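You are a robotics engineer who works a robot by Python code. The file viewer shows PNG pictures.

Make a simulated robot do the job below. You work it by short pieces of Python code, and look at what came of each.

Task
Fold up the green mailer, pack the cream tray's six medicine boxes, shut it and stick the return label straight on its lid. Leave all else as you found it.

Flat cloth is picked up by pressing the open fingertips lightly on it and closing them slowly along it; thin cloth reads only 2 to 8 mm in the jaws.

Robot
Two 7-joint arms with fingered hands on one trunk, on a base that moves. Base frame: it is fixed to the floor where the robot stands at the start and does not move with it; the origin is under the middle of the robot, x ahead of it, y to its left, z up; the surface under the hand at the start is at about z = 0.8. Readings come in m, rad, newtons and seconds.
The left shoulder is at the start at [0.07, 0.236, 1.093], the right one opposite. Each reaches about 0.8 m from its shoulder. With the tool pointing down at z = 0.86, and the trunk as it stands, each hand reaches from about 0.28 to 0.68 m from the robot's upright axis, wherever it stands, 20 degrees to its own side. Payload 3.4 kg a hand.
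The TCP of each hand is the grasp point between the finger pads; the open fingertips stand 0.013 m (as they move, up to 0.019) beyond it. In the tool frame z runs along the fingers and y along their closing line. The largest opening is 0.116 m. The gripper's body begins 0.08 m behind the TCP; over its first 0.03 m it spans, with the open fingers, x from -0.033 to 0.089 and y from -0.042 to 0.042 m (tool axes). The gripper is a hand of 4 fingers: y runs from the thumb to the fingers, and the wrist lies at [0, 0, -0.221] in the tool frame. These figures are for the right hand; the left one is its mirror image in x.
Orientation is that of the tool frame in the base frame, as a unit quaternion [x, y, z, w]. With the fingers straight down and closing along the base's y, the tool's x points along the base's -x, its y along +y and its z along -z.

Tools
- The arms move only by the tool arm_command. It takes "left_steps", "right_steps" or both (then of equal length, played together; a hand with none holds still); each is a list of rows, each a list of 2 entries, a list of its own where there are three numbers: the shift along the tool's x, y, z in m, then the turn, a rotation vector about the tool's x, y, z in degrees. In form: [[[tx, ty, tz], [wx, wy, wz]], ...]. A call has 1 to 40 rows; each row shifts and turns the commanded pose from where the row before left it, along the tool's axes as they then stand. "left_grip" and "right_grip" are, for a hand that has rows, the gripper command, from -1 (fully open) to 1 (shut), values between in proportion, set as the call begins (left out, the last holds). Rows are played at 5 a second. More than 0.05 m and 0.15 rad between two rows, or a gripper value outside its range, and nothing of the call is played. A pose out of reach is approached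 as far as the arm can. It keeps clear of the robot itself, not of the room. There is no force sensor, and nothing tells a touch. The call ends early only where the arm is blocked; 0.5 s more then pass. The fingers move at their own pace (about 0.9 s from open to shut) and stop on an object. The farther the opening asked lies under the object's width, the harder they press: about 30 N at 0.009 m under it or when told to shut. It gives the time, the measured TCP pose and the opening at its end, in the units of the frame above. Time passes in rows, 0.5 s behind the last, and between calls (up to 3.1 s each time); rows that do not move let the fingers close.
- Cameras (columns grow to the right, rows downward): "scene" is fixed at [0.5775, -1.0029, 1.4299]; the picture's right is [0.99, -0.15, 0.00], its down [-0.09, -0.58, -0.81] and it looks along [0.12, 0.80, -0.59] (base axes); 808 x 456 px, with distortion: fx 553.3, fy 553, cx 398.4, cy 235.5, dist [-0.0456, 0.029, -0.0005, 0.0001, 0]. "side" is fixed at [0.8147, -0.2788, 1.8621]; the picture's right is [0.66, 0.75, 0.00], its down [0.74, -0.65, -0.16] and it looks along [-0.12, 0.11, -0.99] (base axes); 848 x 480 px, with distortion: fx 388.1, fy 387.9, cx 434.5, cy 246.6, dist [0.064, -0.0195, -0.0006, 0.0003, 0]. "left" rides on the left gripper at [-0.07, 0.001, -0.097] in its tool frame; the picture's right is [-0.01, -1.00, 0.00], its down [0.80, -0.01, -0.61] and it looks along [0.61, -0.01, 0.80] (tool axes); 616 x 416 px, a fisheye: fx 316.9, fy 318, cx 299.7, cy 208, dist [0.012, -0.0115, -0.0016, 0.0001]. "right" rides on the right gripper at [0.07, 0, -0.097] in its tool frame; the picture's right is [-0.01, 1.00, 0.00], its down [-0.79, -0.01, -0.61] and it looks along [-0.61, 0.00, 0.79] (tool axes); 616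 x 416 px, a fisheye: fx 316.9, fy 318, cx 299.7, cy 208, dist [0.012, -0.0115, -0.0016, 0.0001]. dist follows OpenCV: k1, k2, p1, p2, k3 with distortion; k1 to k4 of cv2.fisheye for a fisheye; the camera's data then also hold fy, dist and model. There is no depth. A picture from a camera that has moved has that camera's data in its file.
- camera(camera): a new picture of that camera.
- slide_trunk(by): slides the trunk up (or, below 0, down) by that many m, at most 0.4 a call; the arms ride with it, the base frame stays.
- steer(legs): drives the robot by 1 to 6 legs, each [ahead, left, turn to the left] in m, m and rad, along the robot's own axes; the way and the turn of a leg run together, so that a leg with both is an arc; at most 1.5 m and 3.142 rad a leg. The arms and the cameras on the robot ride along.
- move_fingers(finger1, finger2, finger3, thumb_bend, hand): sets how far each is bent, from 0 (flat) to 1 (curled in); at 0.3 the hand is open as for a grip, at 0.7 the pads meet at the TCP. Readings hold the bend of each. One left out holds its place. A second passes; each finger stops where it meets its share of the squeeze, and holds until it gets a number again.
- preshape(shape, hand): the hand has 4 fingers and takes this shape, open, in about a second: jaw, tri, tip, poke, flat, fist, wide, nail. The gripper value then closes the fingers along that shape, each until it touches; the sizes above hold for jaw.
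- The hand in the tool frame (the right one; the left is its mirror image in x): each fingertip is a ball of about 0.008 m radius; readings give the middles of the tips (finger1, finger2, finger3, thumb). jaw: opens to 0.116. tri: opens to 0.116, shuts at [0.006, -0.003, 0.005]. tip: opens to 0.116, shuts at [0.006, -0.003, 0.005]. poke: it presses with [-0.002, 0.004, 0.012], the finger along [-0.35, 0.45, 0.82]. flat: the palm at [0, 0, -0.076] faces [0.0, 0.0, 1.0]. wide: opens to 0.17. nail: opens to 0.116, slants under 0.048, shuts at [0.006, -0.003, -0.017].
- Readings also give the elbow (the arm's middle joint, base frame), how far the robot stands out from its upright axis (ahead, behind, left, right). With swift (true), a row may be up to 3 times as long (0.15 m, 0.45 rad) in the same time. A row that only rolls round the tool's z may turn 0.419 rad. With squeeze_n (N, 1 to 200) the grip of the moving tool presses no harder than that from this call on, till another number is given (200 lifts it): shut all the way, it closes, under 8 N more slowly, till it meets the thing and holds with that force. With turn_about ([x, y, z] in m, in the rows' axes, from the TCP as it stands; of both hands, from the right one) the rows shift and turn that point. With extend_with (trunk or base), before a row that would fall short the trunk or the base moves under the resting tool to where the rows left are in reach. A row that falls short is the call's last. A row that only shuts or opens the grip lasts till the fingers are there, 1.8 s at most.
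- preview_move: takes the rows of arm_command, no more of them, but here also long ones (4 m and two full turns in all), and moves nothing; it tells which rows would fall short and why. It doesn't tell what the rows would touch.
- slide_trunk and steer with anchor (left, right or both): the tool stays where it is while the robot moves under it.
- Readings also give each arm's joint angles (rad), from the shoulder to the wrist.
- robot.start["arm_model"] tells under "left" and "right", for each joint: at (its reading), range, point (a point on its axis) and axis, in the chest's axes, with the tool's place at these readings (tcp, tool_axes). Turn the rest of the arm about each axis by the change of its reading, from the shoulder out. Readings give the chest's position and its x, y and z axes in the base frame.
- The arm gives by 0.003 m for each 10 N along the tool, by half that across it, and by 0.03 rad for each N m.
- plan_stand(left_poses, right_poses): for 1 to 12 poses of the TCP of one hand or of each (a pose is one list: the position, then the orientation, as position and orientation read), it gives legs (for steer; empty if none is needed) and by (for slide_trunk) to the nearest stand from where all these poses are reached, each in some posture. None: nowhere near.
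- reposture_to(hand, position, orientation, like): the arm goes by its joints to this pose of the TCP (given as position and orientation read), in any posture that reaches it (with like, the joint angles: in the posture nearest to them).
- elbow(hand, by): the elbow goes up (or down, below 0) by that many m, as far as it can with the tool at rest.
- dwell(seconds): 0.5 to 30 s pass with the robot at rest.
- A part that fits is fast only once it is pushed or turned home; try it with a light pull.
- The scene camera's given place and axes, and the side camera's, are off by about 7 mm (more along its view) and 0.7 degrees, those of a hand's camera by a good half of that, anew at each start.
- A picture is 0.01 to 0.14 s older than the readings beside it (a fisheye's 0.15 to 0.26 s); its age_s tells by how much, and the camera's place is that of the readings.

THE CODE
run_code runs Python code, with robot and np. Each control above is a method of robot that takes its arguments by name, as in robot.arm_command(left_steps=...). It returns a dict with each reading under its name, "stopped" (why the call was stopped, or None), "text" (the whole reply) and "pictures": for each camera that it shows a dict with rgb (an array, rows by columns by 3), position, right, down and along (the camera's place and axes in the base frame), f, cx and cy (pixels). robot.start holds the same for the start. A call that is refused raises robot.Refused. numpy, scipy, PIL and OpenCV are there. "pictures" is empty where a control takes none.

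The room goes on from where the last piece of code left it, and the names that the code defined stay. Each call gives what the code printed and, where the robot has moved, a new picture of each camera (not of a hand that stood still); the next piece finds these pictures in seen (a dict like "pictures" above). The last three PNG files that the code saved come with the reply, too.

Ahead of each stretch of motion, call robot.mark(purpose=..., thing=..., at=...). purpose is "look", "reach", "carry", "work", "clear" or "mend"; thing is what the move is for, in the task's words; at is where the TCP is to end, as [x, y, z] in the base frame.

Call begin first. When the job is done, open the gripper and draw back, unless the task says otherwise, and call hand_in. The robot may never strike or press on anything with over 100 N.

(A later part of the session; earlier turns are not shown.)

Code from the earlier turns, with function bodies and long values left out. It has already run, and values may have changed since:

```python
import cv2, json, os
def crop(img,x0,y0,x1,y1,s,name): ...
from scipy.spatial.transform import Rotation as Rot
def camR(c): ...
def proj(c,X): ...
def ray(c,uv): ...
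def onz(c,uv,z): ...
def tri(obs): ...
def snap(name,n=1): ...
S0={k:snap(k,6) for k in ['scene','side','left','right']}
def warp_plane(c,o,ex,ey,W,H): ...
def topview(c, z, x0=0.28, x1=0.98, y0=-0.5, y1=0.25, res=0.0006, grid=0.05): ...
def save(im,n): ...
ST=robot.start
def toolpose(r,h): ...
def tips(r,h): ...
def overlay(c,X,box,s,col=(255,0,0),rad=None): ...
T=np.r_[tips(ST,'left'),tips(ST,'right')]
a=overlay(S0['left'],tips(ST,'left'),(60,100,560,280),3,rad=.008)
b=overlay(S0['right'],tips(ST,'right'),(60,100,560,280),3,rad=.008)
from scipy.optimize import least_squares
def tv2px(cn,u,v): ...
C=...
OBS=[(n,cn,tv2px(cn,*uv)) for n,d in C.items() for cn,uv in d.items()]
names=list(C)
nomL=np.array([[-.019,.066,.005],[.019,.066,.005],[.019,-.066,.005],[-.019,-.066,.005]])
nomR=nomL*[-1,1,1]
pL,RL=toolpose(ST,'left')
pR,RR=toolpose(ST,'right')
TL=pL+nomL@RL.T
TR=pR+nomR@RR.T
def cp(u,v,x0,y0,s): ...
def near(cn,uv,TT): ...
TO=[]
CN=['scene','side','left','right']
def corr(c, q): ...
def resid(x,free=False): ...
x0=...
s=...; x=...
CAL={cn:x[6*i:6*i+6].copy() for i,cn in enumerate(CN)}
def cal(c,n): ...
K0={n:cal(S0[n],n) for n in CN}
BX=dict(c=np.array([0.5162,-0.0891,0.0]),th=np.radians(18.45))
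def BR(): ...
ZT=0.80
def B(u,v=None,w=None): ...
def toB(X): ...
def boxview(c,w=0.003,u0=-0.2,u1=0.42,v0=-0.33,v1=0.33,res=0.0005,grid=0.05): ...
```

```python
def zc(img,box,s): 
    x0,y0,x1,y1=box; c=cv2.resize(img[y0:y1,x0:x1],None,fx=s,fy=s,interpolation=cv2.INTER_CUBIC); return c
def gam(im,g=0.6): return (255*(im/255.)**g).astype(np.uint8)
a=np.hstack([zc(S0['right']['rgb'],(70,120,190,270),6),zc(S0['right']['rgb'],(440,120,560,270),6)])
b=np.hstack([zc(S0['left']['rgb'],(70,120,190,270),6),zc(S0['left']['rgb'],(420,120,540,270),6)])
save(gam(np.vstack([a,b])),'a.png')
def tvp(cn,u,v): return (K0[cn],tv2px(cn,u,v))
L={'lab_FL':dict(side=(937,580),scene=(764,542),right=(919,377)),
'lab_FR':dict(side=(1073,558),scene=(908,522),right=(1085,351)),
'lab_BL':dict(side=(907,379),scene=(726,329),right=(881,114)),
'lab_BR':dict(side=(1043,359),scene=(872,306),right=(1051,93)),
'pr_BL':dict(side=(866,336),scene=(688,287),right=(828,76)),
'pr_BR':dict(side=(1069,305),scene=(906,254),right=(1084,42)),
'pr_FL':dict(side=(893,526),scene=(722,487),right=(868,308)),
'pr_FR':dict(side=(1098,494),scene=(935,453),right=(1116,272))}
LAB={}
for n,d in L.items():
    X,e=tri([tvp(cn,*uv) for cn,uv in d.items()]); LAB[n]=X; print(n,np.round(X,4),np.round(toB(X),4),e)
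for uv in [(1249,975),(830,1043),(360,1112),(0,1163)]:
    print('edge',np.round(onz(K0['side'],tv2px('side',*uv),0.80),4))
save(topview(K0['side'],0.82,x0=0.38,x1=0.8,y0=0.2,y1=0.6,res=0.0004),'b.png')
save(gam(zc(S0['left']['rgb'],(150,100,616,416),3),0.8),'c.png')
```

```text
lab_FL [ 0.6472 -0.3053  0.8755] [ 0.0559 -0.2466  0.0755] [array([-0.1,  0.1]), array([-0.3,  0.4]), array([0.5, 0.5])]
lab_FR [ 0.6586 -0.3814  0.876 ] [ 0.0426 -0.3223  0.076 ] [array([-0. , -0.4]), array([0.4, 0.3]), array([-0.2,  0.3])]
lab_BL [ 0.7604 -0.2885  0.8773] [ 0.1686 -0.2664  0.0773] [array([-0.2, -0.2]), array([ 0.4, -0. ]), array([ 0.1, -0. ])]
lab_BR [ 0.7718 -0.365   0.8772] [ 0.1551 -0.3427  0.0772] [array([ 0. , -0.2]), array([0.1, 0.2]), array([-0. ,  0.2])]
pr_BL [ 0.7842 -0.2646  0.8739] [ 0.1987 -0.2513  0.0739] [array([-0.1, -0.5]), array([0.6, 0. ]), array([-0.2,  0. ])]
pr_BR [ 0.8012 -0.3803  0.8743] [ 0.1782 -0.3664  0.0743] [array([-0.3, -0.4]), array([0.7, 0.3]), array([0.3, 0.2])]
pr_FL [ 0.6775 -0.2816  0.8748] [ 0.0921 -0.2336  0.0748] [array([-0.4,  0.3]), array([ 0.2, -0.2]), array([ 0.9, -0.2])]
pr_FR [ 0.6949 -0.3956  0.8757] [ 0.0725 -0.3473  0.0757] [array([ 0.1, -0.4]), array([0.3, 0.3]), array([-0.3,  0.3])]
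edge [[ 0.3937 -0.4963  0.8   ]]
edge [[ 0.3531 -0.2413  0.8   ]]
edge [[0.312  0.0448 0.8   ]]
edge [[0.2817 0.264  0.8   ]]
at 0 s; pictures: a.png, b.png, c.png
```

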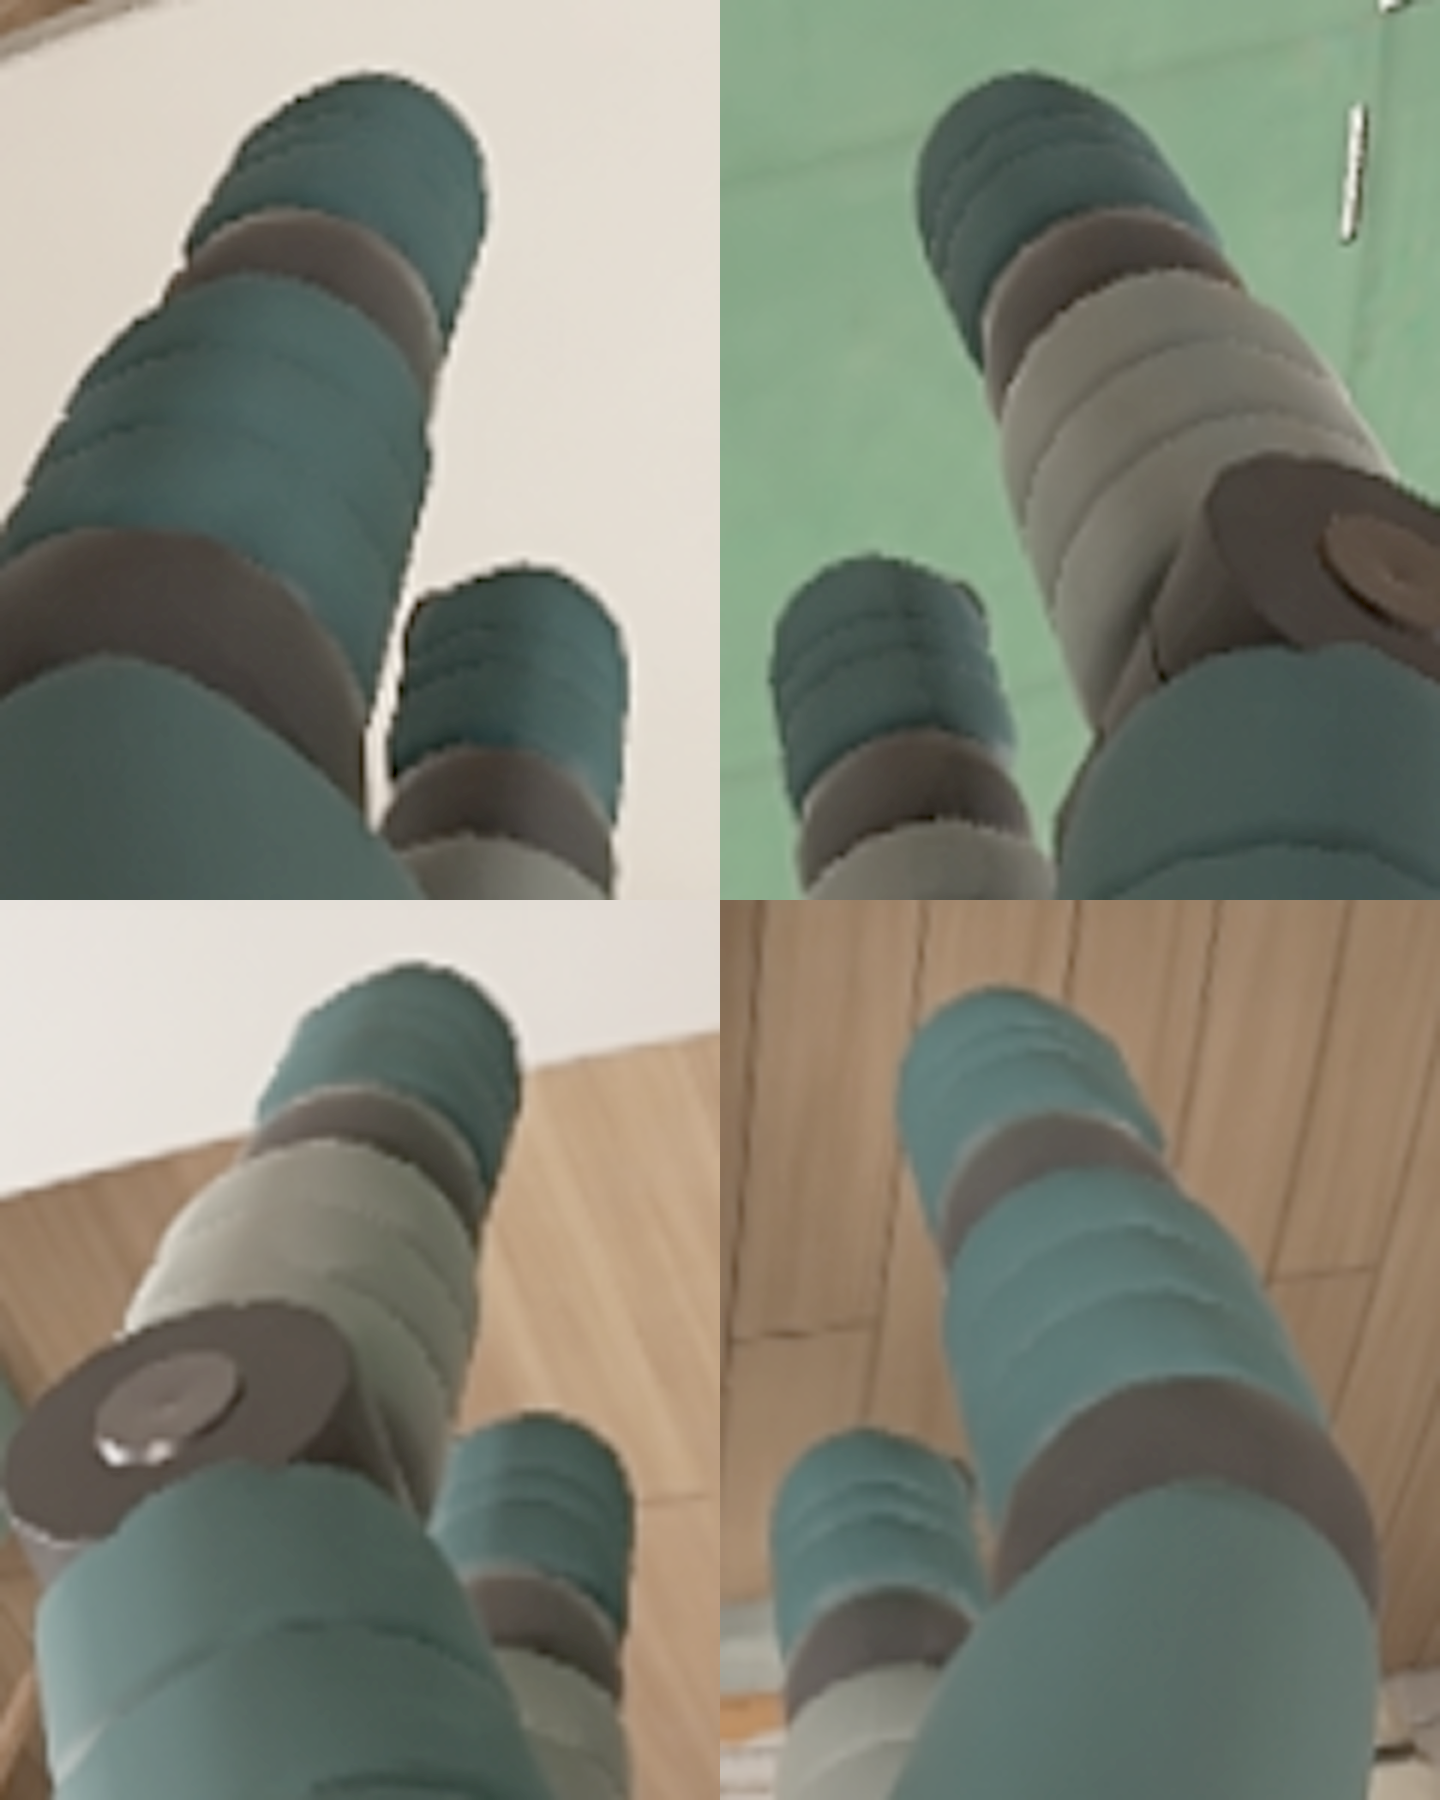

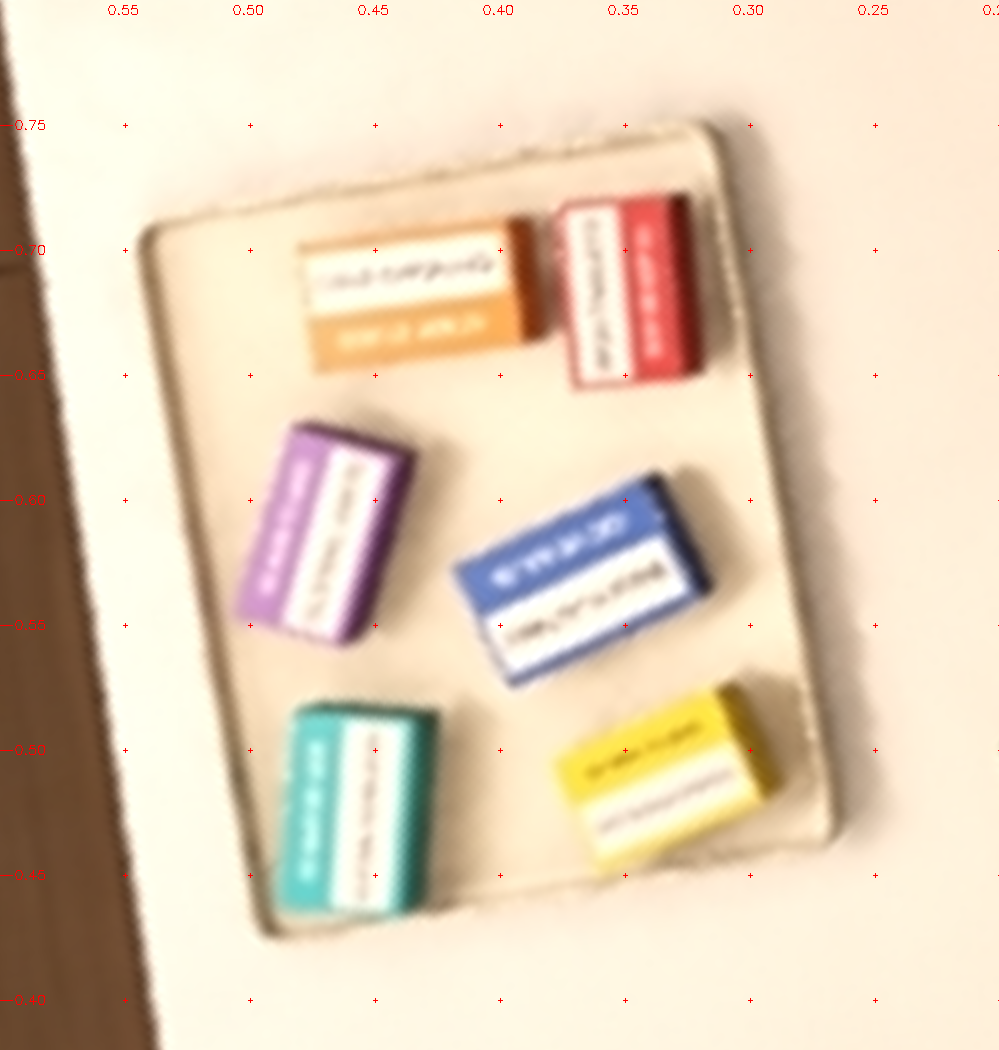

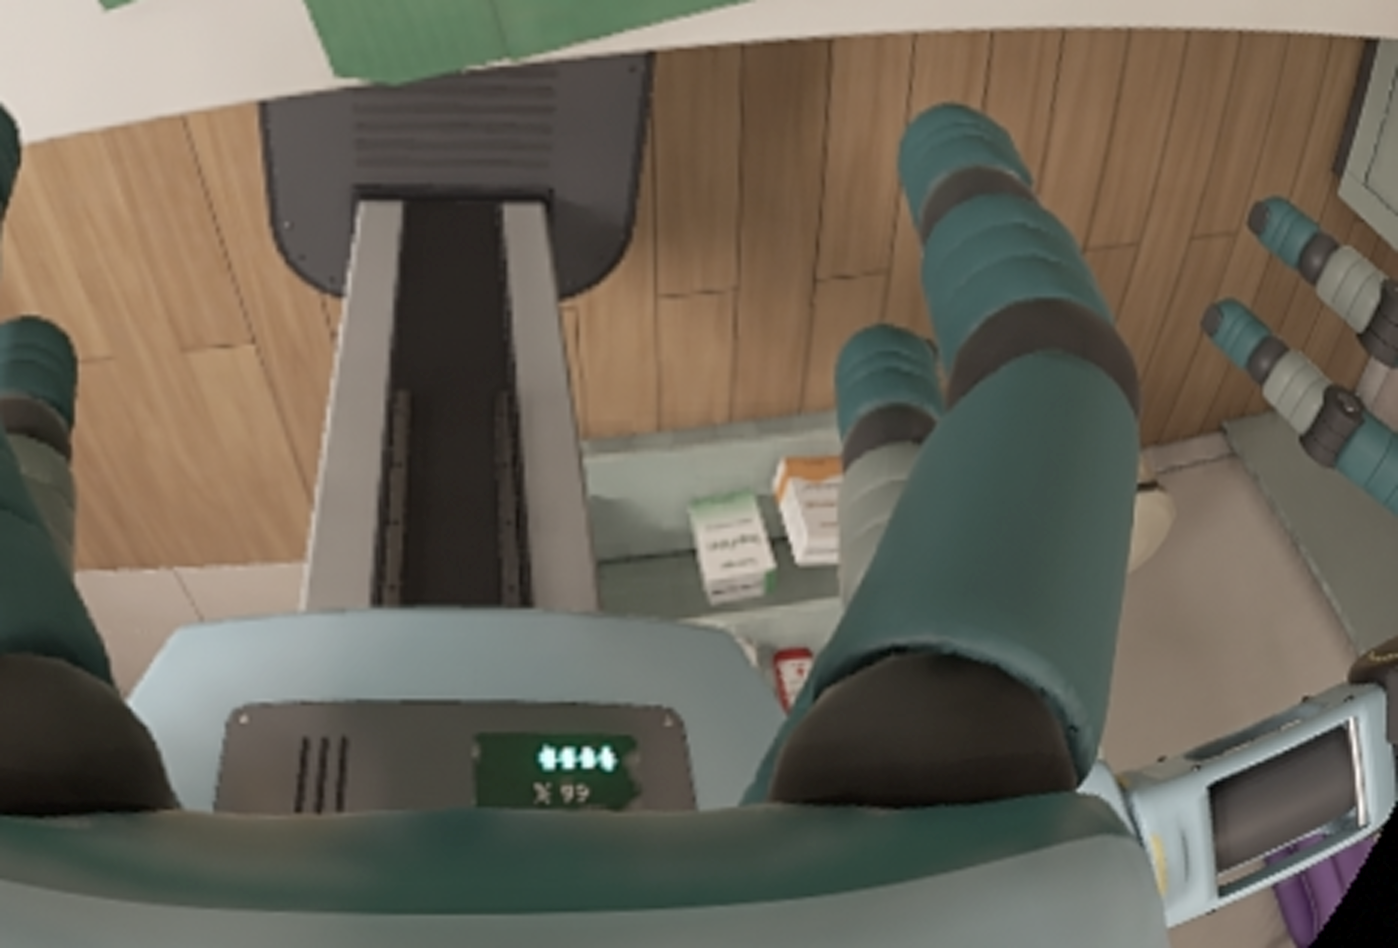

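```python
from scipy.spatial.transform import Slerp
from scipy.interpolate import PchipInterpolator
LAST=robot.start
CMD={h:toolpose(LAST,h) for h in('left','right')}
def Rx(d): return Rot.from_euler('x',d,degrees=True).as_matrix()
def Ry(d): return Rot.from_euler('y',d,degrees=True).as_matrix()
def Rz(d): return Rot.from_euler('z',d,degrees=True).as_matrix()
DOWN=np.diag([-1.,1,-1])
def unit(v): v=np.asarray(v,float); return v/np.linalg.norm(v)
def frame(z,y):
    z=unit(z); y=np.asarray(y,float); y=unit(y-z*(y@z)); return np.c_[np.cross(y,z),y,z]
def ang(Ra,Rb): return np.linalg.norm(Rot.from_matrix(Ra.T@Rb).as_rotvec())
def torows(p0,poses):
    p,R=p0; rows=[]
    for q,S in poses:
        rows.append([list(map(float,R.T@(q-p))),list(map(float,np.degrees(Rot.from_matrix(R.T@S).as_rotvec())))]); p,R=q,S
    return rows
def spline(p0,wps,step=0.035,astep=0.13,n=None,ease=True):
    # smooth path through waypoints, evenly timed
    W=[p0]+list(wps)
    d=[max(np.linalg.norm(W[i+1][0]-W[i][0])/step,ang(W[i][1],W[i+1][1])/astep,1e-3) for i in range(len(W)-1)]
    s=np.r_[0,np.cumsum(d)]
    f=PchipInterpolator(s,np.array([w[0] for w in W])); sl=Slerp(s,Rot.from_matrix([w[1] for w in W]))
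    N=n or max(1,int(np.ceil(s[-1]+(1.5 if ease and s[-1]>1.5 else 0))))
    while True:
        w=np.ones(N)
        if ease and N>=4: w[0]=.55; w[-1]=.35; w[-2]=.75
        t=np.minimum(np.cumsum(w)/w.sum()*s[-1],s[-1])
        out=[(f(a),sl(a).as_matrix()) for a in t]
        pr=[p0]+out
        if all(np.linalg.norm(pr[i+1][0]-pr[i][0])<0.0495 and ang(pr[i][1],pr[i+1][1])<0.148 for i in range(N)) or n: return out
        N+=1
def both(l,r,**k):
    n=max(len(spline(CMD['left'],l,**k)),len(spline(CMD['right'],r,**k)))
    return spline(CMD['left'],l,n=n,**k),spline(CMD['right'],r,n=n,**k)
def mkargs(left,right):
    n=max(len(left or []),len(right or [])); a={}
    for h,ps in(('left',left),('right',right)):
        if ps:
            ps=list(ps)+[ps[-1]]*(n-len(ps)); a[h+'_steps']=torows(CMD[h],ps)
    return a
def preview(left=None,right=None):
    a=mkargs(left,right); r=robot.preview_move(**a); print(r['text']); return r
def report(r,hs=('left','right')):
    for h in hs:
        p,R=toolpose(r,h)
        print(h,'at',np.round(p,4),'box',np.round(toB(p),4),'err mm',np.round((p-CMD[h][0])@BR()*1000,1),'deg %.1f'%np.degrees(ang(R,CMD[h][1])),'w',r[h+'_width'],'q',np.round(r[h+'_joint angles'],2))
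    if r.get('stopped'): print('STOPPED',r['stopped'])
def go(left=None,right=None,quiet=False,**k):
    global LAST
    n=max(len(left or []),len(right or []))
    if left: left=list(left)+[left[-1]]*(n-len(left))
    if right: right=list(right)+[right[-1]]*(n-len(right))
    for i in range(0,n,40):
        l=left[i:i+40] if left else None; rr=right[i:i+40] if right else None
        r=robot.arm_command(**mkargs(l,rr),**k); LAST=r
        if l: CMD['left']=l[-1]
        if rr: CMD['right']=rr[-1]
        if r['stopped']:
            report(r); print(r['text'][:600]); raise RuntimeError('stopped')
    if not quiet: report(r,[h for h,p in(('left',left),('right',right)) if p])
    return r
def sync(r=None,hs=('left','right')):
    global LAST
    if r is not None: LAST=r
    for h in hs: CMD[h]=toolpose(LAST,h)
def mark(p,t,at): robot.mark(purpose=p,thing=t,at=[float(a) for a in at])
# surroundings on the floor
for n,uv,z in [('shelf foot',(255,70),0.0),('shelf foot2',(150,175),0.0),('base corner',(335,178),0.2),('base c2',(300,130),0.2),('bin',(110,220),0.0)]:
    print(n,np.round(onz(K0['side'],uv,z),3))
print(robot.preview_move(right_steps=torows(CMD['right'],[(B(-0.16,-0.03,0.05),BR()@frame([1,0,-1],[1,0,1]))])))
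print(robot.preview_move(right_steps=torows(CMD['right'],[(B(-0.16,-0.03,0.05),BR()@frame([1,0,-1],[-1,0,-1]))]))['text'])
```

```text
shelf foot [[-0.708 -0.154 -0.   ]]
shelf foot2 [[-0.589 -0.876  0.   ]]
base corner [[ 0.089 -0.218  0.2  ]]
base c2 [[-0.187 -0.194  0.2  ]]
bin [[-0.524 -1.144  0.   ]]
{'stopped': None, 'text': 'right hand would fall short: row 1 (row 1: joint 7 at its end (1 is at the shoulder); short by 0.119 m and 0.785 rad; the last pose is in reach with the trunk moved by 0.1 m; with extend_with the robot looks for a place from which the rows are in reach)\nright fingertips at the last pose, as now bent (base frame): [[0.415, -0.134, 0.894], [0.427, -0.17, 0.894], [0.339, -0.2, 0.8], [0.327, -0.164, 0.8]]', 'right hand would fall short': 'row 1 (row 1: joint 7 at its end (1 is at the shoulder); short by 0.119 m and 0.785 rad; the last pose is in reach with the trunk moved by 0.1 m; with extend_with the robot looks for a place from which the rows are in reach)', 'right fingertips at the last pose, as now bent (base frame)': [[0.415, -0.134, 0.894], [0.427, -0.17, 0.894], [0.339, -0.2, 0.8], [0.327, -0.164, 0.8]], 'pictures': {}}
right hand would fall short: row 1 (row 1: joint 4 at its end (1 is at the shoulder); short by 0.129 m and 1.204 rad; the last pose is in reach with the trunk moved by 0.1 m; with extend_with the robot looks for a place from which the rows are in reach)
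right fingertips at the last pose, as now bent (base frame): [[0.339, -0.2, 0.8], [0.327, -0.164, 0.8], [0.415, -0.134, 0.894], [0.427, -0.17, 0.894]]
at 0 s; pictures: scene, side
```

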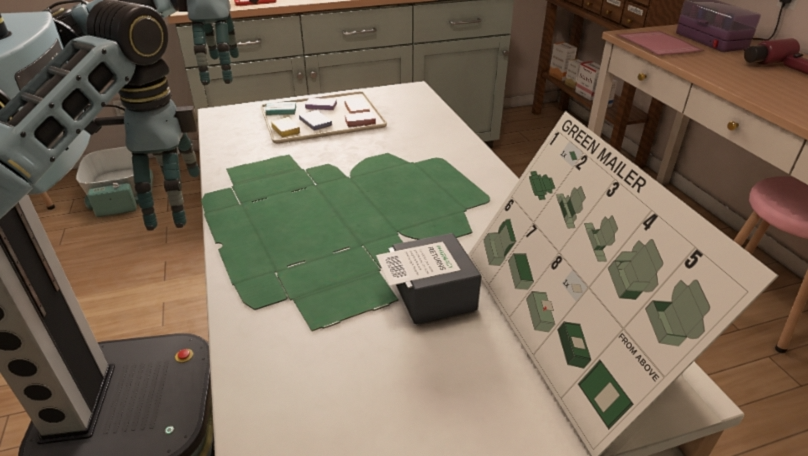

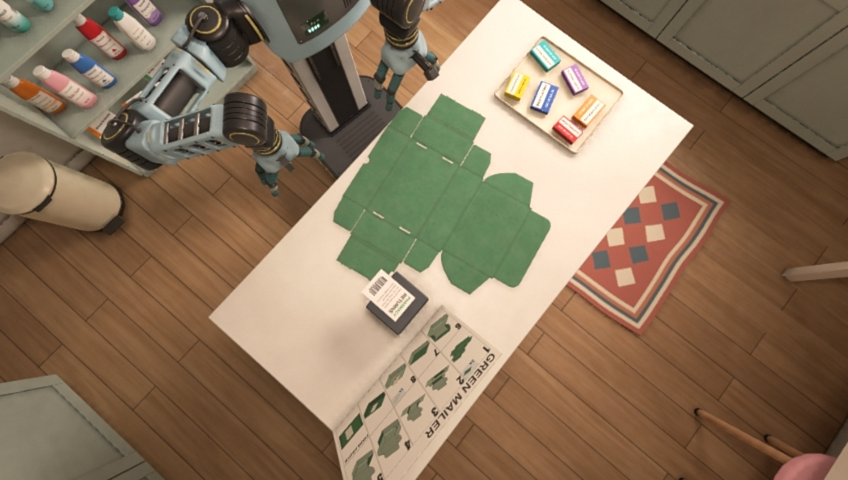

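```python
AM=robot.start['arm_model']
def rotm(a,t):
    K=np.array([[0,-a[2],a[1]],[a[2],0,-a[0]],[-a[1],a[0],0]]); return np.eye(3)+np.sin(t)*K+(1-np.cos(t))*K@K
ARM={h:dict(at=np.array(m['at']),rg=np.array(m['range']),pt=np.array(m['point']),ax=np.array([unit(a) for a in m['axis']]),tcp=np.array(m['tcp']),R=Rot.from_matrix(np.array(m['tool_axes']).T).as_matrix()) for h,m in AM.items()}
def fk(h,q):
    m=ARM[h]; R=np.eye(3); t=np.zeros(3); P=[];A=[]
    for i in range(7):
        P.append(R@m['pt'][i]+t); A.append(R@m['ax'][i])
        Ri=rotm(m['ax'][i],q[i]-m['at'][i]); t=R@(m['pt'][i]-Ri@m['pt'][i])+t; R=R@Ri
    return R@m['tcp']+t,R@m['R'],np.array(P),np.array(A)
def chest(r=None):
    r=r or LAST; return np.array(r['chest position']),Rot.from_matrix(np.array(r['chest axes']).T).as_matrix()
def ik(h,pose,q0,ch,it=60,cen=0.02):
    cp_,cR=ch; pt=cR.T@(pose[0]-cp_); Rt=cR.T@pose[1]; q=np.array(q0,float); rg=ARM[h]['rg']; mid=rg.mean(1); hw=(rg[:,1]-rg[:,0])/2
    for i in range(it):
        p,R,P,A=fk(h,q); e=np.r_[pt-p,0.2*Rot.from_matrix(Rt@R.T).as_rotvec()]
        J=np.r_[np.cross(A,p-P).T,0.2*A.T]
        free=np.ones(7,bool)
        for k in range(3):
            Jf=J*free; Ji=Jf.T@np.linalg.inv(Jf@Jf.T+1e-4*np.eye(6))
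            g=-cen*5*((q-mid)/hw)**5*free*(i<it-10)
            dq=Ji@e+(np.eye(7)-Ji@Jf)@g
            bad=((q+dq>rg[:,1])|(q+dq<rg[:,0]))&free
            if not bad.any(): break
            free&=~bad
        dq*=min(1,0.3/max(np.abs(dq).max(),1e-9)); q=np.clip(q+dq,rg[:,0],rg[:,1])
    p,R,P,A=fk(h,q)
    return q,np.linalg.norm(pt-p),ang(R,Rt),P@cR.T+cp_
def track(h,poses,q0,ch,show=True,name=''):
    q=q0;out=[]
    for ps in poses:
        q,e,a,P=ik(h,ps,q,ch,it=25); out.append((q,e,a,P))
    if show:
        Q=np.array([o[0] for o in out]); rg=ARM[h]['rg']; mg=np.minimum(Q-rg[:,0],rg[:,1]-Q).min(0)
        print(name,h,'maxerr %.3f %.2f'%(max(o[1] for o in out),max(o[2] for o in out)),'q',np.round(q,2),'margin',np.round(mg,2),'elbow',np.round(out[-1][3][3],2))
    return q,out
def stand(x,y,th,dz): return np.array([x,y,1.0926+dz]),Rz(np.degrees(th))
for h in('left','right'):
    p,R,P,A=fk(h,np.zeros(7)); print(h,np.round(p,3),np.round(R,2),np.round(P,3),np.round(A,2))
TH=np.radians(8.5); E1=np.array([np.cos(TH),np.sin(TH),0]);E2=np.array([-np.sin(TH),np.cos(TH),0])
BX0=dict(BX)
BX=dict(c=0.475*E1-0.135*E2,th=TH)
def P_(u,v,w,z,y): return (B(u,v,w),BR()@frame(z,y))
def tl(az,t):
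    # finger direction: t degrees from straight down, toward azimuth az (0 = +u, 90 = +v)
    a=np.radians(az);t=np.radians(t); return np.array([np.sin(t)*np.cos(a),np.sin(t)*np.sin(a),-np.cos(t)])
def ty(az,t):
    a=np.radians(az);t=np.radians(t); return np.array([np.cos(t)*np.cos(a),np.cos(t)*np.sin(a),np.sin(t)])
def O(az,t,s=1): return BR()@frame(tl(az,t),s*ty(az,t))
for e1,dz in [(0.0,0.1),(0.0,0.18),(0.05,0.15),(0.08,0.15)]:
    c=e1*E1-0.135*E2; ch=stand(c[0],c[1],TH,dz); print('--',e1,dz)
    for nm,h,ps in [('front',"right",(B(-0.17,-0.04,0.02),O(0,45,-1))),('front end',"right",(B(-0.04,-0.04,0.06),O(0,0,-1))),
        ('hold','left',(B(0.04,0.03,0.015),O(90,0,1))),('side','right',(B(0,-0.29,0.02),O(90,45,1))),('side-','right',(B(0,-0.29,0.02),O(90,45,-1))),('wing','right',(B(0.17,-0.17,0.02),O(90,45,1))),('lidtop','right',(B(0.1,-0.05,0.3),O(0,70,-1)))]:
        q0=np.array([0.8,0.6,-0.6,1.5,-0.8,1.2,0.]) 
        track(h,[ps]*3,q0,ch,name=nm)
```

```text
left [ 0.069  0.237 -0.798] [[ 0.  1.  0.]
 [ 1. -0. -0.]
 [-0.  0. -1.]] [[ 0.067  0.171  0.   ]
 [ 0.067  0.237 -0.   ]
 [ 0.068  0.237 -0.082]
 [ 0.097  0.237 -0.273]
 [ 0.068  0.237 -0.371]
 [ 0.069  0.237 -0.577]
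 [ 0.069  0.237 -0.632]] [[ 0. -1.  0.]
 [ 1.  0.  0.]
 [-0.  0.  1.]
 [-0. -1.  0.]
 [-0.  0.  1.]
 [-0. -1.  0.]
 [-0.  0.  1.]]
right [ 0.069 -0.236 -0.798] [[ 0.  1.  0.]
 [ 1. -0. -0.]
 [-0.  0. -1.]] [[ 0.067 -0.168  0.   ]
 [ 0.067 -0.235  0.001]
 [ 0.067 -0.235 -0.081]
 [ 0.097 -0.235 -0.273]
 [ 0.068 -0.235 -0.37 ]
 [ 0.069 -0.235 -0.576]
 [ 0.069 -0.235 -0.631]] [[ 0. -1.  0.]
 [-1. -0. -0.]
 [ 0. -0. -1.]
 [-0. -1.  0.]
 [ 0. -0. -1.]
 [-0. -1.  0.]
 [ 0. -0. -1.]]
-- 0.0 0.1
front right maxerr 0.126 0.66 q [ 1.61 -0.17 -2.33  1.5  -1.7   1.01  1.53] margin [1.36 0.23 0.24 1.01 1.16 1.   1.47] elbow [ 0.38 -0.25  1.18]
front end right maxerr 0.000 0.00 q [ 1.35  0.41 -1.66  1.67 -1.79  1.42  1.28] margin [1.62 0.81 0.91 0.85 0.98 0.5  1.72] elbow [ 0.39 -0.4   1.13]
hold left maxerr 0.000 0.00 q [ 1.24  0.19 -1.59  1.14 -1.84  1.37 -0.59] margin [1.73 0.58 0.98 1.1  0.88 0.55 2.38] elbow [0.3  0.17 1.1 ]
side right maxerr 0.000 0.00 q [ 0.74  1.02 -1.04  1.21 -1.05  1.25  1.42] margin [1.87 1.41 1.52 1.17 1.79 0.74 1.58] elbow [ 0.27 -0.56  1.08]
side- right maxerr 0.000 0.00 q [ 0.7   1.   -0.97  1.21 -1.09  1.28 -1.71] margin [1.83 1.4  1.6  1.17 1.75 0.72 1.29] elbow [ 0.27 -0.55  1.08]
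wing right maxerr 0.030 0.16 q [ 1.17  0.52 -1.48  0.73 -0.93  1.03  1.5 ] margin [1.8  0.91 1.08 0.7  1.77 0.93 1.47] elbow [ 0.37 -0.43  1.1 ]
lidtop right maxerr 0.042 0.69 q [ 1.73  0.81 -1.59  1.74 -1.7   0.81  0.7 ] margin [1.24 1.21 0.98 0.77 1.16 1.2  2.3 ] elbow [ 0.35 -0.5   1.23]
-- 0.0 0.18
front right maxerr 0.065 0.85 q [ 0.63  0.99 -1.8   1.79 -1.75 -0.26  0.17] margin [1.78 1.39 0.77 0.72 1.11 1.74 2.84] elbow [ 0.25 -0.55  1.13]
front end right maxerr 0.000 0.00 q [ 1.16  0.36 -1.66  1.52 -1.95  1.32  1.22] margin [1.8  0.76 0.9  0.99 0.83 0.61 1.78] elbow [ 0.37 -0.39  1.17]
hold left maxerr 0.000 0.00 q [ 1.09  0.07 -1.59  0.88 -1.92  1.23 -0.7 ] margin [1.88 0.47 0.98 0.84 0.8  0.71 2.27] elbow [0.29 0.14 1.15]
side right maxerr 0.000 0.00 q [ 0.71  0.82 -1.07  0.88 -1.05  1.24  1.21] margin [1.85 1.22 1.49 0.84 1.79 0.76 1.79] elbow [ 0.29 -0.52  1.13]
side- right maxerr 0.000 0.00 q [ 0.66  0.8  -0.97  0.88 -1.13  1.27 -1.92] margin [1.8  1.2  1.6  0.84 1.71 0.73 1.08] elbow [ 0.29 -0.51  1.12]
wing right maxerr 0.051 0.25 q [ 1.12  0.53 -1.69  0.8  -0.77  0.78  1.42] margin [1.84 0.93 0.87 0.76 1.79 1.16 1.5 ] elbow [ 0.36 -0.44  1.16]
lidtop right maxerr 0.085 0.75 q [ 1.21  0.73 -1.27  1.5  -1.7   0.56  0.2 ] margin [1.75 1.13 1.29 1.01 1.16 1.44 2.8 ] elbow [ 0.35 -0.48  1.2 ]
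-- 0.05 0.15
front right maxerr 0.126 0.97 q [ 0.86  0.65 -2.02  1.59 -1.73 -0.05  0.42] margin [2.01 1.05 0.55 0.92 1.13 1.96 2.58] elbow [ 0.36 -0.47  1.08]
front end right maxerr 0.000 0.00 q [ 1.21  0.45 -1.69  1.79 -1.95  1.38  1.4 ] margin [1.76 0.85 0.88 0.72 0.83 0.54 1.6 ] elbow [ 0.42 -0.4   1.15]
hold left maxerr 0.000 0.00 q [ 1.17  0.25 -1.69  1.3  -1.9   1.27 -0.45] margin [1.8  0.65 0.88 1.21 0.9  0.69 2.54] elbow [0.34 0.2  1.13]
side right maxerr 0.000 0.00 q [ 0.55  1.08 -1.01  1.3  -1.02  1.13  1.33] margin [1.68 1.48 1.55 1.21 1.83 0.87 1.67] elbow [ 0.29 -0.56  1.12]
side- right maxerr 0.000 0.00 q [ 0.47  1.05 -0.89  1.3  -1.09  1.16 -1.79] margin [1.61 1.45 1.68 1.21 1.77 0.84 1.21] elbow [ 0.29 -0.56  1.11]
wing right maxerr 0.009 0.05 q [ 1.05  0.28 -1.22  0.26 -1.08  1.25  1.23] margin [1.92 0.68 1.35 0.22 1.77 0.75 1.77] elbow [ 0.42 -0.36  1.12]
lidtop right maxerr 0.000 0.00 q [ 2.02  0.34 -2.19  2.18 -2.67  1.45  2.17] margin [0.69 0.52 0.18 0.33 0.19 0.55 0.56] elbow [ 0.42 -0.38  1.34]
-- 0.08 0.15
front right maxerr 0.089 1.00 q [ 0.81  0.89 -2.01  1.82 -1.81 -0.05  0.36] margin [1.96 1.29 0.56 0.69 1.05 1.96 2.64] elbow [ 0.36 -0.52  1.1 ]
front end right maxerr 0.000 0.00 q [ 1.2   0.47 -1.71  1.9  -1.99  1.39  1.49] margin [1.77 0.87 0.85 0.61 0.8  0.53 1.51] elbow [ 0.45 -0.41  1.15]
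hold left maxerr 0.000 0.00 q [ 1.16  0.31 -1.7   1.45 -1.94  1.29 -0.34] margin [1.81 0.71 0.86 1.06 0.86 0.67 2.64] elbow [0.37 0.21 1.13]
side right maxerr 0.000 0.00 q [ 0.43  1.17 -0.96  1.44 -1.    1.07  1.33] margin [1.57 1.39 1.6  1.08 1.85 0.94 1.67] elbow [ 0.3  -0.57  1.13]
side- right maxerr 0.000 0.00 q [ 0.36  1.15 -0.86  1.44 -1.05  1.09 -1.8 ] margin [1.51 1.42 1.7  1.08 1.81 0.91 1.21] elbow [ 0.3  -0.57  1.13]
wing right maxerr 0.000 0.00 q [ 0.98  0.42 -1.21  0.53 -1.09  1.23  1.33] margin [1.99 0.82 1.36 0.49 1.76 0.78 1.67] elbow [ 0.43 -0.4   1.11]
lidtop right maxerr 0.084 0.45 q [ 1.45 -0.06 -1.72  1.5  -2.81  1.96  1.73] margin [1.25 0.27 0.6  1.01 0.05 0.05 1.04] elbow [ 0.46 -0.26  1.21]
at 0 s; pictures: none, as the robot has not moved
```

```python
def ik(h,pose,q0,ch,it=60,cen=0.004):
    cp_,cR=ch; pt=cR.T@(pose[0]-cp_); Rt=cR.T@pose[1]; rg=ARM[h]['rg']; mid=rg.mean(1); hw=(rg[:,1]-rg[:,0])/2
    q0=np.clip(np.array(q0,float),rg[:,0]+1e-3,rg[:,1]-1e-3)
    def f(q):
        p,R,P,A=fk(h,q); return np.r_[p-pt,0.2*Rot.from_matrix(R@Rt.T).as_rotvec(),0.004*(q-q0),cen*((q-mid)/hw)**5]
    def jac(q):
        p,R,P,A=fk(h,q); return np.r_[np.cross(A,p-P).T,0.2*A.T,0.004*np.eye(7),np.diag(cen*5*((q-mid)/hw)**4/hw)]
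    q=least_squares(f,q0,jac,bounds=(rg[:,0],rg[:,1]),max_nfev=it).x
    p,R,P,A=fk(h,q)
    return q,np.linalg.norm(pt-p),ang(R,Rt),P@cR.T+cp_
for e1,dz in [(0.0,0.1),(0.04,0.12),(0.08,0.15)]:
    c=e1*E1-0.135*E2; ch=stand(c[0],c[1],TH,dz); print('--',e1,dz)
    for nm,h,ps in [('front',"right",(B(-0.17,-0.04,0.02),O(0,45,-1))),('front+',"right",(B(-0.17,-0.04,0.02),O(0,45,1))),('front25',"right",(B(-0.17,-0.04,0.02),O(0,25,-1))),('front end',"right",(B(-0.04,-0.04,0.06),O(0,0,-1))),
        ('hold','left',(B(0.04,0.03,0.015),O(90,0,1))),('side','right',(B(0,-0.29,0.02),O(90,45,1))),('wing','right',(B(0.17,-0.17,0.02),O(90,45,1))),('wing2','right',(B(0.17,-0.17,0.02),O(60,45,1))),('lidtop','right',(B(0.1,-0.05,0.3),O(0,70,-1)))]:
        q0=np.array([0.8,0.6,-0.6,1.5,-0.8,1.2,0.]) 
        track(h,[ps]*2,q0,ch,name=nm)
```

```text
-- 0.0 0.1
front right maxerr 0.000 0.00 q [ 1.39  0.06 -2.35  2.25 -2.76  1.74  2.49] margin [1.58 0.47 0.22 0.27 0.   0.22 0.51] elbow [ 0.38 -0.31  1.12]
front+ right maxerr 0.000 0.00 q [-0.7   0.04 -0.78  2.25 -0.94 -1.05  0.72] margin [0.36 0.35 1.78 0.27 1.9  0.96 2.28] elbow [-0.04 -0.37  0.97]
front25 right maxerr 0.000 0.00 q [ 1.05  0.47 -1.85  2.27 -2.67  1.64  1.89] margin [1.92 0.87 0.71 0.25 0.07 0.29 1.11] elbow [ 0.35 -0.42  1.06]
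front end right maxerr 0.000 0.00 q [ 1.18  0.41 -1.46  1.67 -1.93  1.55  1.24] margin [1.79 0.81 1.1  0.85 0.89 0.41 1.76] elbow [ 0.37 -0.4   1.1 ]
hold left maxerr 0.000 0.00 q [ 1.23  0.19 -1.57  1.14 -1.85  1.38 -0.59] margin [1.73 0.59 0.99 1.1  1.   0.62 2.4 ] elbow [0.3  0.17 1.1 ]
side right maxerr 0.000 0.00 q [ 0.72  1.01 -1.    1.21 -1.07  1.27  1.43] margin [1.87 1.41 1.56 1.17 1.79 0.74 1.58] elbow [ 0.27 -0.55  1.08]
wing right maxerr 0.020 0.11 q [ 1.17  0.24 -1.23  0.2  -1.09  1.27  1.3 ] margin [1.8  0.64 1.34 0.17 1.77 0.74 1.7 ] elbow [ 0.38 -0.36  1.1 ]
wing2 right maxerr 0.000 0.00 q [ 0.97  0.54 -1.13  0.86 -1.29  0.85  1.99] margin [2.   0.94 1.44 0.82 1.57 1.15 1.01] elbow [ 0.35 -0.44  1.06]
lidtop right maxerr 0.000 0.00 q [ 1.69  0.53 -1.74  2.04 -2.76  1.45  1.68] margin [1.28 0.93 0.83 0.48 0.   0.5  1.32] elbow [ 0.38 -0.43  1.22]
-- 0.04 0.12
front right maxerr 0.000 0.00 q [ 1.29 -0.05 -2.42  2.22 -2.77  1.83  2.6 ] margin [1.67 0.35 0.15 0.29 0.   0.14 0.4 ] elbow [ 0.41 -0.28  1.12]
front+ right maxerr 0.000 0.00 q [-0.78  0.13 -0.83  2.22 -1.05 -1.01  0.9 ] margin [0.27 0.43 1.74 0.29 1.77 1.   2.1 ] elbow [-0.01 -0.39  1.  ]
front25 right maxerr 0.000 0.00 q [ 1.06  0.39 -2.01  2.29 -2.73  1.66  2.05] margin [1.91 0.79 0.56 0.23 0.   0.28 0.95] elbow [ 0.39 -0.4   1.08]
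front end right maxerr 0.000 0.00 q [ 1.09  0.45 -1.47  1.8  -2.01  1.56  1.33] margin [1.87 0.85 1.1  0.71 0.8  0.4  1.67] elbow [ 0.4  -0.41  1.1 ]
hold left maxerr 0.000 0.00 q [ 1.17  0.27 -1.59  1.33 -1.92  1.37 -0.47] margin [1.8  0.67 0.98 1.19 0.92 0.63 2.53] elbow [0.33 0.2  1.11]
side right maxerr 0.000 0.00 q [ 0.59  1.12 -1.    1.36 -1.02  1.16  1.39] margin [1.74 1.45 1.56 1.16 1.84 0.84 1.61] elbow [ 0.29 -0.57  1.1 ]
wing right maxerr 0.007 0.04 q [ 1.1   0.25 -1.09  0.22 -1.2   1.32  1.26] margin [1.87 0.65 1.47 0.18 1.65 0.69 1.74] elbow [ 0.41 -0.36  1.1 ]
wing2 right maxerr 0.000 0.00 q [ 1.01  0.71 -1.43  1.1  -1.09  0.65  2.02] margin [1.95 1.11 1.14 1.07 1.77 1.35 0.98] elbow [ 0.38 -0.48  1.1 ]
lidtop right maxerr 0.000 0.00 q [ 1.77  0.51 -1.87  2.17 -2.76  1.54  1.84] margin [1.2  0.91 0.7  0.34 0.   0.42 1.16] elbow [ 0.42 -0.42  1.25]
-- 0.08 0.15
front right maxerr 0.001 0.00 q [-0.93  0.11 -0.78  2.13 -1.23 -0.85 -2.09] margin [0.02 0.28 1.79 0.38 1.53 1.16 0.8 ] elbow [-0.   -0.39  1.06]
front+ right maxerr 0.000 0.00 q [-0.8   0.23 -0.88  2.13 -1.17 -1.    1.12] margin [0.24 0.53 1.68 0.38 1.64 1.01 1.88] elbow [ 0.03 -0.41  1.04]
front25 right maxerr 0.000 0.00 q [ 1.09  0.25 -2.21  2.25 -2.75  1.64  2.27] margin [1.87 0.65 0.36 0.27 0.   0.31 0.73] elbow [ 0.44 -0.35  1.1 ]
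front end right maxerr 0.000 0.00 q [ 0.97  0.48 -1.49  1.9  -2.13  1.55  1.4 ] margin [1.99 0.87 1.08 0.61 0.68 0.4  1.6 ] elbow [ 0.43 -0.41  1.1 ]
hold left maxerr 0.000 0.00 q [ 1.09  0.31 -1.62  1.45 -2.01  1.34 -0.37] margin [1.87 0.71 0.95 1.06 0.84 0.65 2.63] elbow [0.36 0.21 1.12]
side right maxerr 0.000 0.00 q [ 0.48  1.18 -1.03  1.44 -0.97  1.05  1.31] margin [1.63 1.38 1.54 1.08 1.89 0.96 1.69] elbow [ 0.31 -0.57  1.14]
wing right maxerr 0.000 0.00 q [ 0.95  0.41 -1.1   0.53 -1.19  1.25  1.34] margin [2.02 0.81 1.47 0.5  1.67 0.76 1.66] elbow [ 0.43 -0.4   1.1 ]
wing2 right maxerr 0.000 0.00 q [ 0.75  0.76 -1.15  1.25 -1.35  0.66  2.1 ] margin [1.9  1.16 1.41 1.21 1.51 1.35 0.91] elbow [ 0.38 -0.49  1.09]
lidtop right maxerr 0.000 0.00 q [ 1.86  0.43 -2.04  2.28 -2.75  1.62  2.05] margin [1.11 0.83 0.52 0.24 0.   0.33 0.95] elbow [ 0.46 -0.4   1.3 ]
at 0 s; pictures: none, as the robot has not moved
```

```python
def ptip(tipB,R,tt): return (B(tipB)-R@np.asarray(tt,float),R)
def RB(axis,deg):
    return BR()@Rot.from_euler(axis,deg,degrees=True).as_matrix()@BR().T
def Oside(az,t,cam):
    # tilted toward az, closing line horizontal; tool x up (cam=+1) or down (cam=-1)
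    z=tl(az,t); x=cam*ty(az,t); return BR()@np.c_[x,np.cross(z,x),z]
for be1,e1,dz in [(0.45,0.0,0.06),(0.45,0.04,0.08),(0.45,0.04,0.14),(0.475,0.07,0.1)]:
    BX=dict(c=be1*E1-0.135*E2,th=TH)
    c=e1*E1-0.135*E2; ch=stand(c[0],c[1],TH,dz); print('--',be1,e1,dz)
    qL=LAST['left_joint angles'];qR=LAST['right_joint angles']
    hold=(B(-0.03,-0.05,0.02),Oside(50,40,-1))
    q,_=track('right',spline(CMD['right'],[hold],step=.1,astep=.4),qR,ch,name='hold')
    for s in(1,-1):
        tt=[-0.019*s,-0.066*s,0.005]
        ps=[ptip([0.16,0.19,0.01],O(-85,65,s),tt),ptip([0.16,0.11,0.01],O(-85,65,s),tt)]
        for th in(30,60,90,120):
            ps.append(ptip([0.081+0.075*np.cos(np.radians(th))+.009*np.sin(np.radians(th)),0.11,0.075*np.sin(np.radians(th))-.009*np.cos(np.radians(th))],RB('y',-th/2)@O(-88,75,s),tt))
        q,_=track('left',[ps[0]]*3,[0.8,0.6,-0.8,1.2,-1,1.2,1.5*s],ch,name='fork%d'%s)
        q,_=track('left',ps,q,ch,name='  fold')
    for s in(1,-1):
        tt=[-0.019*s,-0.066*s,0.005]
        track('right',[ptip([-0.155,-0.07,-0.01],O(45,50,s),tt)]*3,[0.8,0.6,-0.8,1.5,-1.5,1.2,-1.5*s],ch,name='front%d'%s)
```

```text
-- 0.45 0.0 0.06
hold right maxerr 0.000 0.00 q [ 0.96  0.94 -1.52  2.19 -2.48  0.8   2.15] margin [1.4  1.34 1.01 0.03 0.38 0.27 0.12] elbow [ 0.3  -0.53  1.05]
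fork1 left maxerr 0.005 0.03 q [ 1.16  0.31 -0.89  0.22 -1.05  1.48  1.31] margin [1.8  0.71 1.67 0.18 1.8  0.53 1.68] elbow [0.29 0.21 1.06]
  fold left maxerr 0.005 0.03 q [ 0.13  0.81 -0.41  1.81 -0.91  0.88  0.6 ] margin [1.28 0.62 1.65 0.18 1.82 0.53 1.6 ] elbow [0.08 0.31 0.96]
fork-1 left maxerr 0.005 0.03 q [ 1.16  0.31 -0.89  0.22 -1.05  1.48 -1.83] margin [1.8  0.71 1.68 0.18 1.8  0.52 1.17] elbow [0.29 0.21 1.06]
  fold left maxerr 0.005 0.03 q [ 0.09  0.74 -0.34  1.81 -1.    0.93 -2.49] margin [1.25 0.62 1.65 0.18 1.81 0.53 0.51] elbow [0.07 0.29 0.95]
front1 right maxerr 0.010 0.07 q [-0.31  0.7  -0.63  2.51 -2.86  0.94 -3.  ] margin [0.84 1.1  1.94 0.   0.   1.07 0.  ] elbow [ 0.1  -0.52  0.94]
front-1 right maxerr 0.010 0.04 q [-0.78 -0.1  -0.35  2.51 -2.86  1.09 -0.77] margin [0.37 0.3  2.16 0.   0.   0.92 2.23] elbow [-0.05 -0.34  0.94]
-- 0.45 0.04 0.08
hold right maxerr 0.014 0.08 q [ 0.73  0.96 -1.41  2.27 -2.65  0.84  2.17] margin [1.46 1.31 1.07 0.   0.21 0.28 0.08] elbow [ 0.31 -0.54  1.04]
fork1 left maxerr 0.000 0.00 q [ 0.94  0.53 -0.88  0.69 -1.01  1.37  1.44] margin [2.02 0.93 1.69 0.66 1.84 0.63 1.56] elbow [0.28 0.27 1.04]
  fold left maxerr 0.000 0.00 q [-0.05  0.85 -0.36  1.91 -0.89  0.84  0.51] margin [1.11 0.87 1.64 0.61 1.83 0.64 1.44] elbow [0.08 0.32 0.98]
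fork-1 left maxerr 0.000 0.00 q [ 0.94  0.52 -0.86  0.69 -1.02  1.38 -1.7 ] margin [2.03 0.92 1.7  0.66 1.83 0.63 1.3 ] elbow [0.28 0.27 1.04]
  fold left maxerr 0.000 0.00 q [-0.09  0.75 -0.26  1.91 -1.01  0.91 -2.56] margin [1.06 0.86 1.65 0.61 1.82 0.63 0.44] elbow [0.07 0.3  0.97]
front1 right maxerr 0.015 0.13 q [-0.44  0.79 -0.62  2.51 -2.86  0.79 -3.  ] margin [0.72 1.19 1.94 0.   0.   1.22 0.  ] elbow [ 0.12 -0.54  0.98]
front-1 right maxerr 0.012 0.03 q [-0.99 -0.04 -0.38  2.51 -2.86  0.87 -0.83] margin [0.17 0.37 2.18 0.   0.   1.14 2.17] elbow [-0.05 -0.36  1.  ]
-- 0.45 0.04 0.14
hold right maxerr 0.013 0.07 q [ 0.44  0.87 -1.25  2.1  -2.74  0.76  2.02] margin [1.59 1.27 1.16 0.   0.11 0.37 0.1 ] elbow [ 0.28 -0.53  1.06]
fork1 left maxerr 0.003 0.02 q [ 1.    0.32 -0.87  0.23 -1.03  1.44  1.17] margin [1.96 0.72 1.69 0.19 1.82 0.57 1.82] elbow [0.31 0.22 1.11]
  fold left maxerr 0.003 0.02 q [-0.05  0.73 -0.4   1.72 -0.9   0.91  0.35] margin [1.11 0.68 1.66 0.19 1.82 0.57 1.69] elbow [0.08 0.29 1.02]
fork-1 left maxerr 0.003 0.02 q [ 1.    0.32 -0.86  0.23 -1.04  1.44 -1.97] margin [1.96 0.72 1.7  0.19 1.82 0.57 1.03] elbow [0.31 0.22 1.11]
  fold left maxerr 0.003 0.02 q [-0.1   0.61 -0.27  1.72 -1.06  1.01 -2.71] margin [1.05 0.68 1.67 0.19 1.8  0.57 0.3 ] elbow [0.07 0.27 1.  ]
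front1 right maxerr 0.013 0.15 q [-0.41  0.81 -0.69  2.35 -2.86  0.64 -3.  ] margin [0.74 1.21 1.88 0.16 0.   1.36 0.  ] elbow [ 0.13 -0.54  1.04]
front-1 right maxerr 0.001 0.01 q [-0.94  0.03 -0.34  2.36 -2.79  0.75 -0.83] margin [0.21 0.43 2.17 0.15 0.   1.26 2.18] elbow [-0.04 -0.38  1.05]
-- 0.475 0.07 0.1
hold right maxerr 0.025 0.14 q [ 0.6   0.94 -1.34  2.23 -2.71  0.83  2.12] margin [1.52 1.32 1.11 0.   0.16 0.28 0.06] elbow [ 0.33 -0.53  1.04]
fork1 left maxerr 0.000 0.00 q [ 0.92  0.5  -0.88  0.64 -1.01  1.37  1.38] margin [2.04 0.9  1.69 0.61 1.84 0.63 1.61] elbow [0.31 0.26 1.06]
  fold left maxerr 0.000 0.00 q [-0.07  0.82 -0.37  1.87 -0.88  0.85  0.45] margin [1.08 0.85 1.64 0.61 1.83 0.64 1.49] elbow [0.11 0.31 1.  ]
fork-1 left maxerr 0.000 0.00 q [ 0.92  0.5  -0.86  0.65 -1.02  1.37 -1.75] margin [2.05 0.9  1.7  0.61 1.83 0.63 1.25] elbow [0.31 0.26 1.06]
  fold left maxerr 0.000 0.00 q [-0.12  0.71 -0.26  1.87 -1.02  0.94 -2.61] margin [1.03 0.84 1.65 0.61 1.82 0.63 0.39] elbow [0.1  0.29 0.98]
front1 right maxerr 0.013 0.14 q [-0.46  0.81 -0.62  2.5  -2.86  0.76 -3.  ] margin [0.69 1.21 1.94 0.02 0.   1.24 0.  ] elbow [ 0.15 -0.54  1.  ]
front-1 right maxerr 0.001 0.01 q [-1.01 -0.01 -0.37  2.5  -2.86  0.84 -0.82] margin [0.14 0.39 2.19 0.01 0.   1.17 2.18] elbow [-0.03 -0.36  1.02]
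at 0 s; pictures: none, as the robot has not moved
```

```python
for be1,e1,dz in [(0.445,0.01,0.06),(0.445,0.01,0.11)]:
    BX=dict(c=be1*E1-0.135*E2,th=TH)
    c=e1*E1-0.135*E2; ch=stand(c[0],c[1],TH,dz); print('--',be1,e1,dz)
    qL=LAST['left_joint angles'];qR=LAST['right_joint angles']
    for az,t in[(70,45),(80,45),(70,35)]:
        hold=(B(-0.035,-0.05,0.025),Oside(az,t,-1))
        q,_=track('right',spline(CMD['right'],[hold],step=.1,astep=.4),qR,ch,name='hold %d %d'%(az,t))
    s=1;tt=[-0.019*s,-0.066*s,0.005]
    ps=[ptip([0.16,0.19,0.01],O(-80,65,s),tt)]
    q,_=track('left',spline(CMD['left'],ps,step=.1,astep=.4),qL,ch,name='fork')
    for s in(1,-1):
      for az in(55,70):
        tt=[-0.019*s,-0.066*s,0.005]
        track('right',[ptip([-0.15,-0.09,-0.01],O(az,60,s),tt)]*3,q if 0 else [0.8,0.9,-1.2,1.8,-1.5,1.0,1.5*s],ch,name='front%d %d'%(s,az))
```

```text
-- 0.445 0.01 0.06
hold 70 45 right maxerr 0.003 0.02 q [ 1.06  1.03 -1.62  2.13 -1.99  0.53  1.48] margin [1.39 1.31 0.94 0.   0.77 0.27 0.12] elbow [ 0.31 -0.55  1.07]
hold 80 45 right maxerr 0.001 0.01 q [ 1.06  1.01 -1.57  2.04 -1.63  0.59  1.02] margin [1.38 1.29 0.97 0.   0.97 0.27 0.13] elbow [ 0.31 -0.55  1.07]
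hold 70 35 right maxerr 0.000 0.00 q [ 1.16  0.94 -1.63  2.13 -2.    0.76  1.59] margin [1.37 1.32 0.93 0.02 0.84 0.26 0.12] elbow [ 0.33 -0.53  1.08]
fork left maxerr 0.014 0.18 q [ 1.49  0.48 -2.41  0.67 -2.72 -1.2  -2.04] margin [0.96 0.89 0.   0.32 0.13 0.23 0.  ] elbow [0.29 0.26 1.11]
front1 55 right maxerr 0.008 0.03 q [ 0.53  1.3  -1.59  2.51 -0.51 -0.43  1.22] margin [1.68 1.27 0.92 0.   2.33 1.58 1.75] elbow [ 0.22 -0.6   1.07]
front1 70 right maxerr 0.000 0.00 q [-0.59  0.92 -0.27  2.49 -2.    0.62  2.4 ] margin [0.56 1.32 2.25 0.02 0.86 1.39 0.55] elbow [ 0.09 -0.58  1.  ]
front-1 55 right maxerr 0.008 0.03 q [ 0.56  1.3  -1.63  2.51 -0.52 -0.43 -1.9 ] margin [1.71 1.27 0.89 0.   2.32 1.57 1.1 ] elbow [ 0.22 -0.6   1.07]
front-1 70 right maxerr 0.001 0.00 q [-0.32  1.22 -0.58  2.49 -2.12  0.36 -0.45] margin [0.83 1.33 1.95 0.03 0.73 1.65 2.56] elbow [ 0.16 -0.6   1.04]
-- 0.445 0.01 0.11
hold 70 45 right maxerr 0.003 0.01 q [ 0.92  0.97 -1.59  2.01 -2.04  0.46  1.41] margin [1.58 1.29 0.97 0.   0.63 0.35 0.13] elbow [ 0.3  -0.54  1.09]
hold 80 45 right maxerr 0.002 0.01 q [ 0.91  0.94 -1.54  1.92 -1.65  0.54  0.92] margin [1.58 1.29 1.01 0.   0.82 0.35 0.14] elbow [ 0.31 -0.54  1.09]
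hold 70 35 right maxerr 0.000 0.00 q [ 0.99  0.9  -1.6   2.02 -2.09  0.7   1.54] margin [1.58 1.3  0.97 0.01 0.71 0.34 0.13] elbow [ 0.32 -0.52  1.1 ]
fork left maxerr 0.014 0.19 q [ 1.24  0.33 -2.37  0.28 -2.69 -1.33 -2.04] margin [1.1  0.73 0.01 0.24 0.17 0.29 0.  ] elbow [0.29 0.22 1.1 ]
front1 55 right maxerr 0.000 0.00 q [ 0.44  1.22 -1.6   2.39 -0.66 -0.43  1.31] margin [1.6  1.35 0.95 0.12 2.19 1.57 1.68] elbow [ 0.22 -0.59  1.09]
front1 70 right maxerr 0.000 0.00 q [ 0.85  1.25 -1.91  2.33 -0.66 -0.14  1.35] margin [2.01 1.31 0.63 0.19 2.12 1.86 1.57] elbow [ 0.25 -0.59  1.12]
front-1 55 right maxerr 0.000 0.00 q [ 0.48  1.22 -1.63  2.39 -0.67 -0.44 -1.82] margin [1.63 1.35 0.92 0.12 2.18 1.57 1.19] elbow [ 0.22 -0.59  1.09]
front-1 70 right maxerr 0.000 0.00 q [-0.25  1.14 -0.74  2.33 -2.03  0.29 -0.65] margin [0.9  1.42 1.8  0.19 0.83 1.72 2.35] elbow [ 0.15 -0.59  1.07]
at 0 s; pictures: none, as the robot has not moved
```

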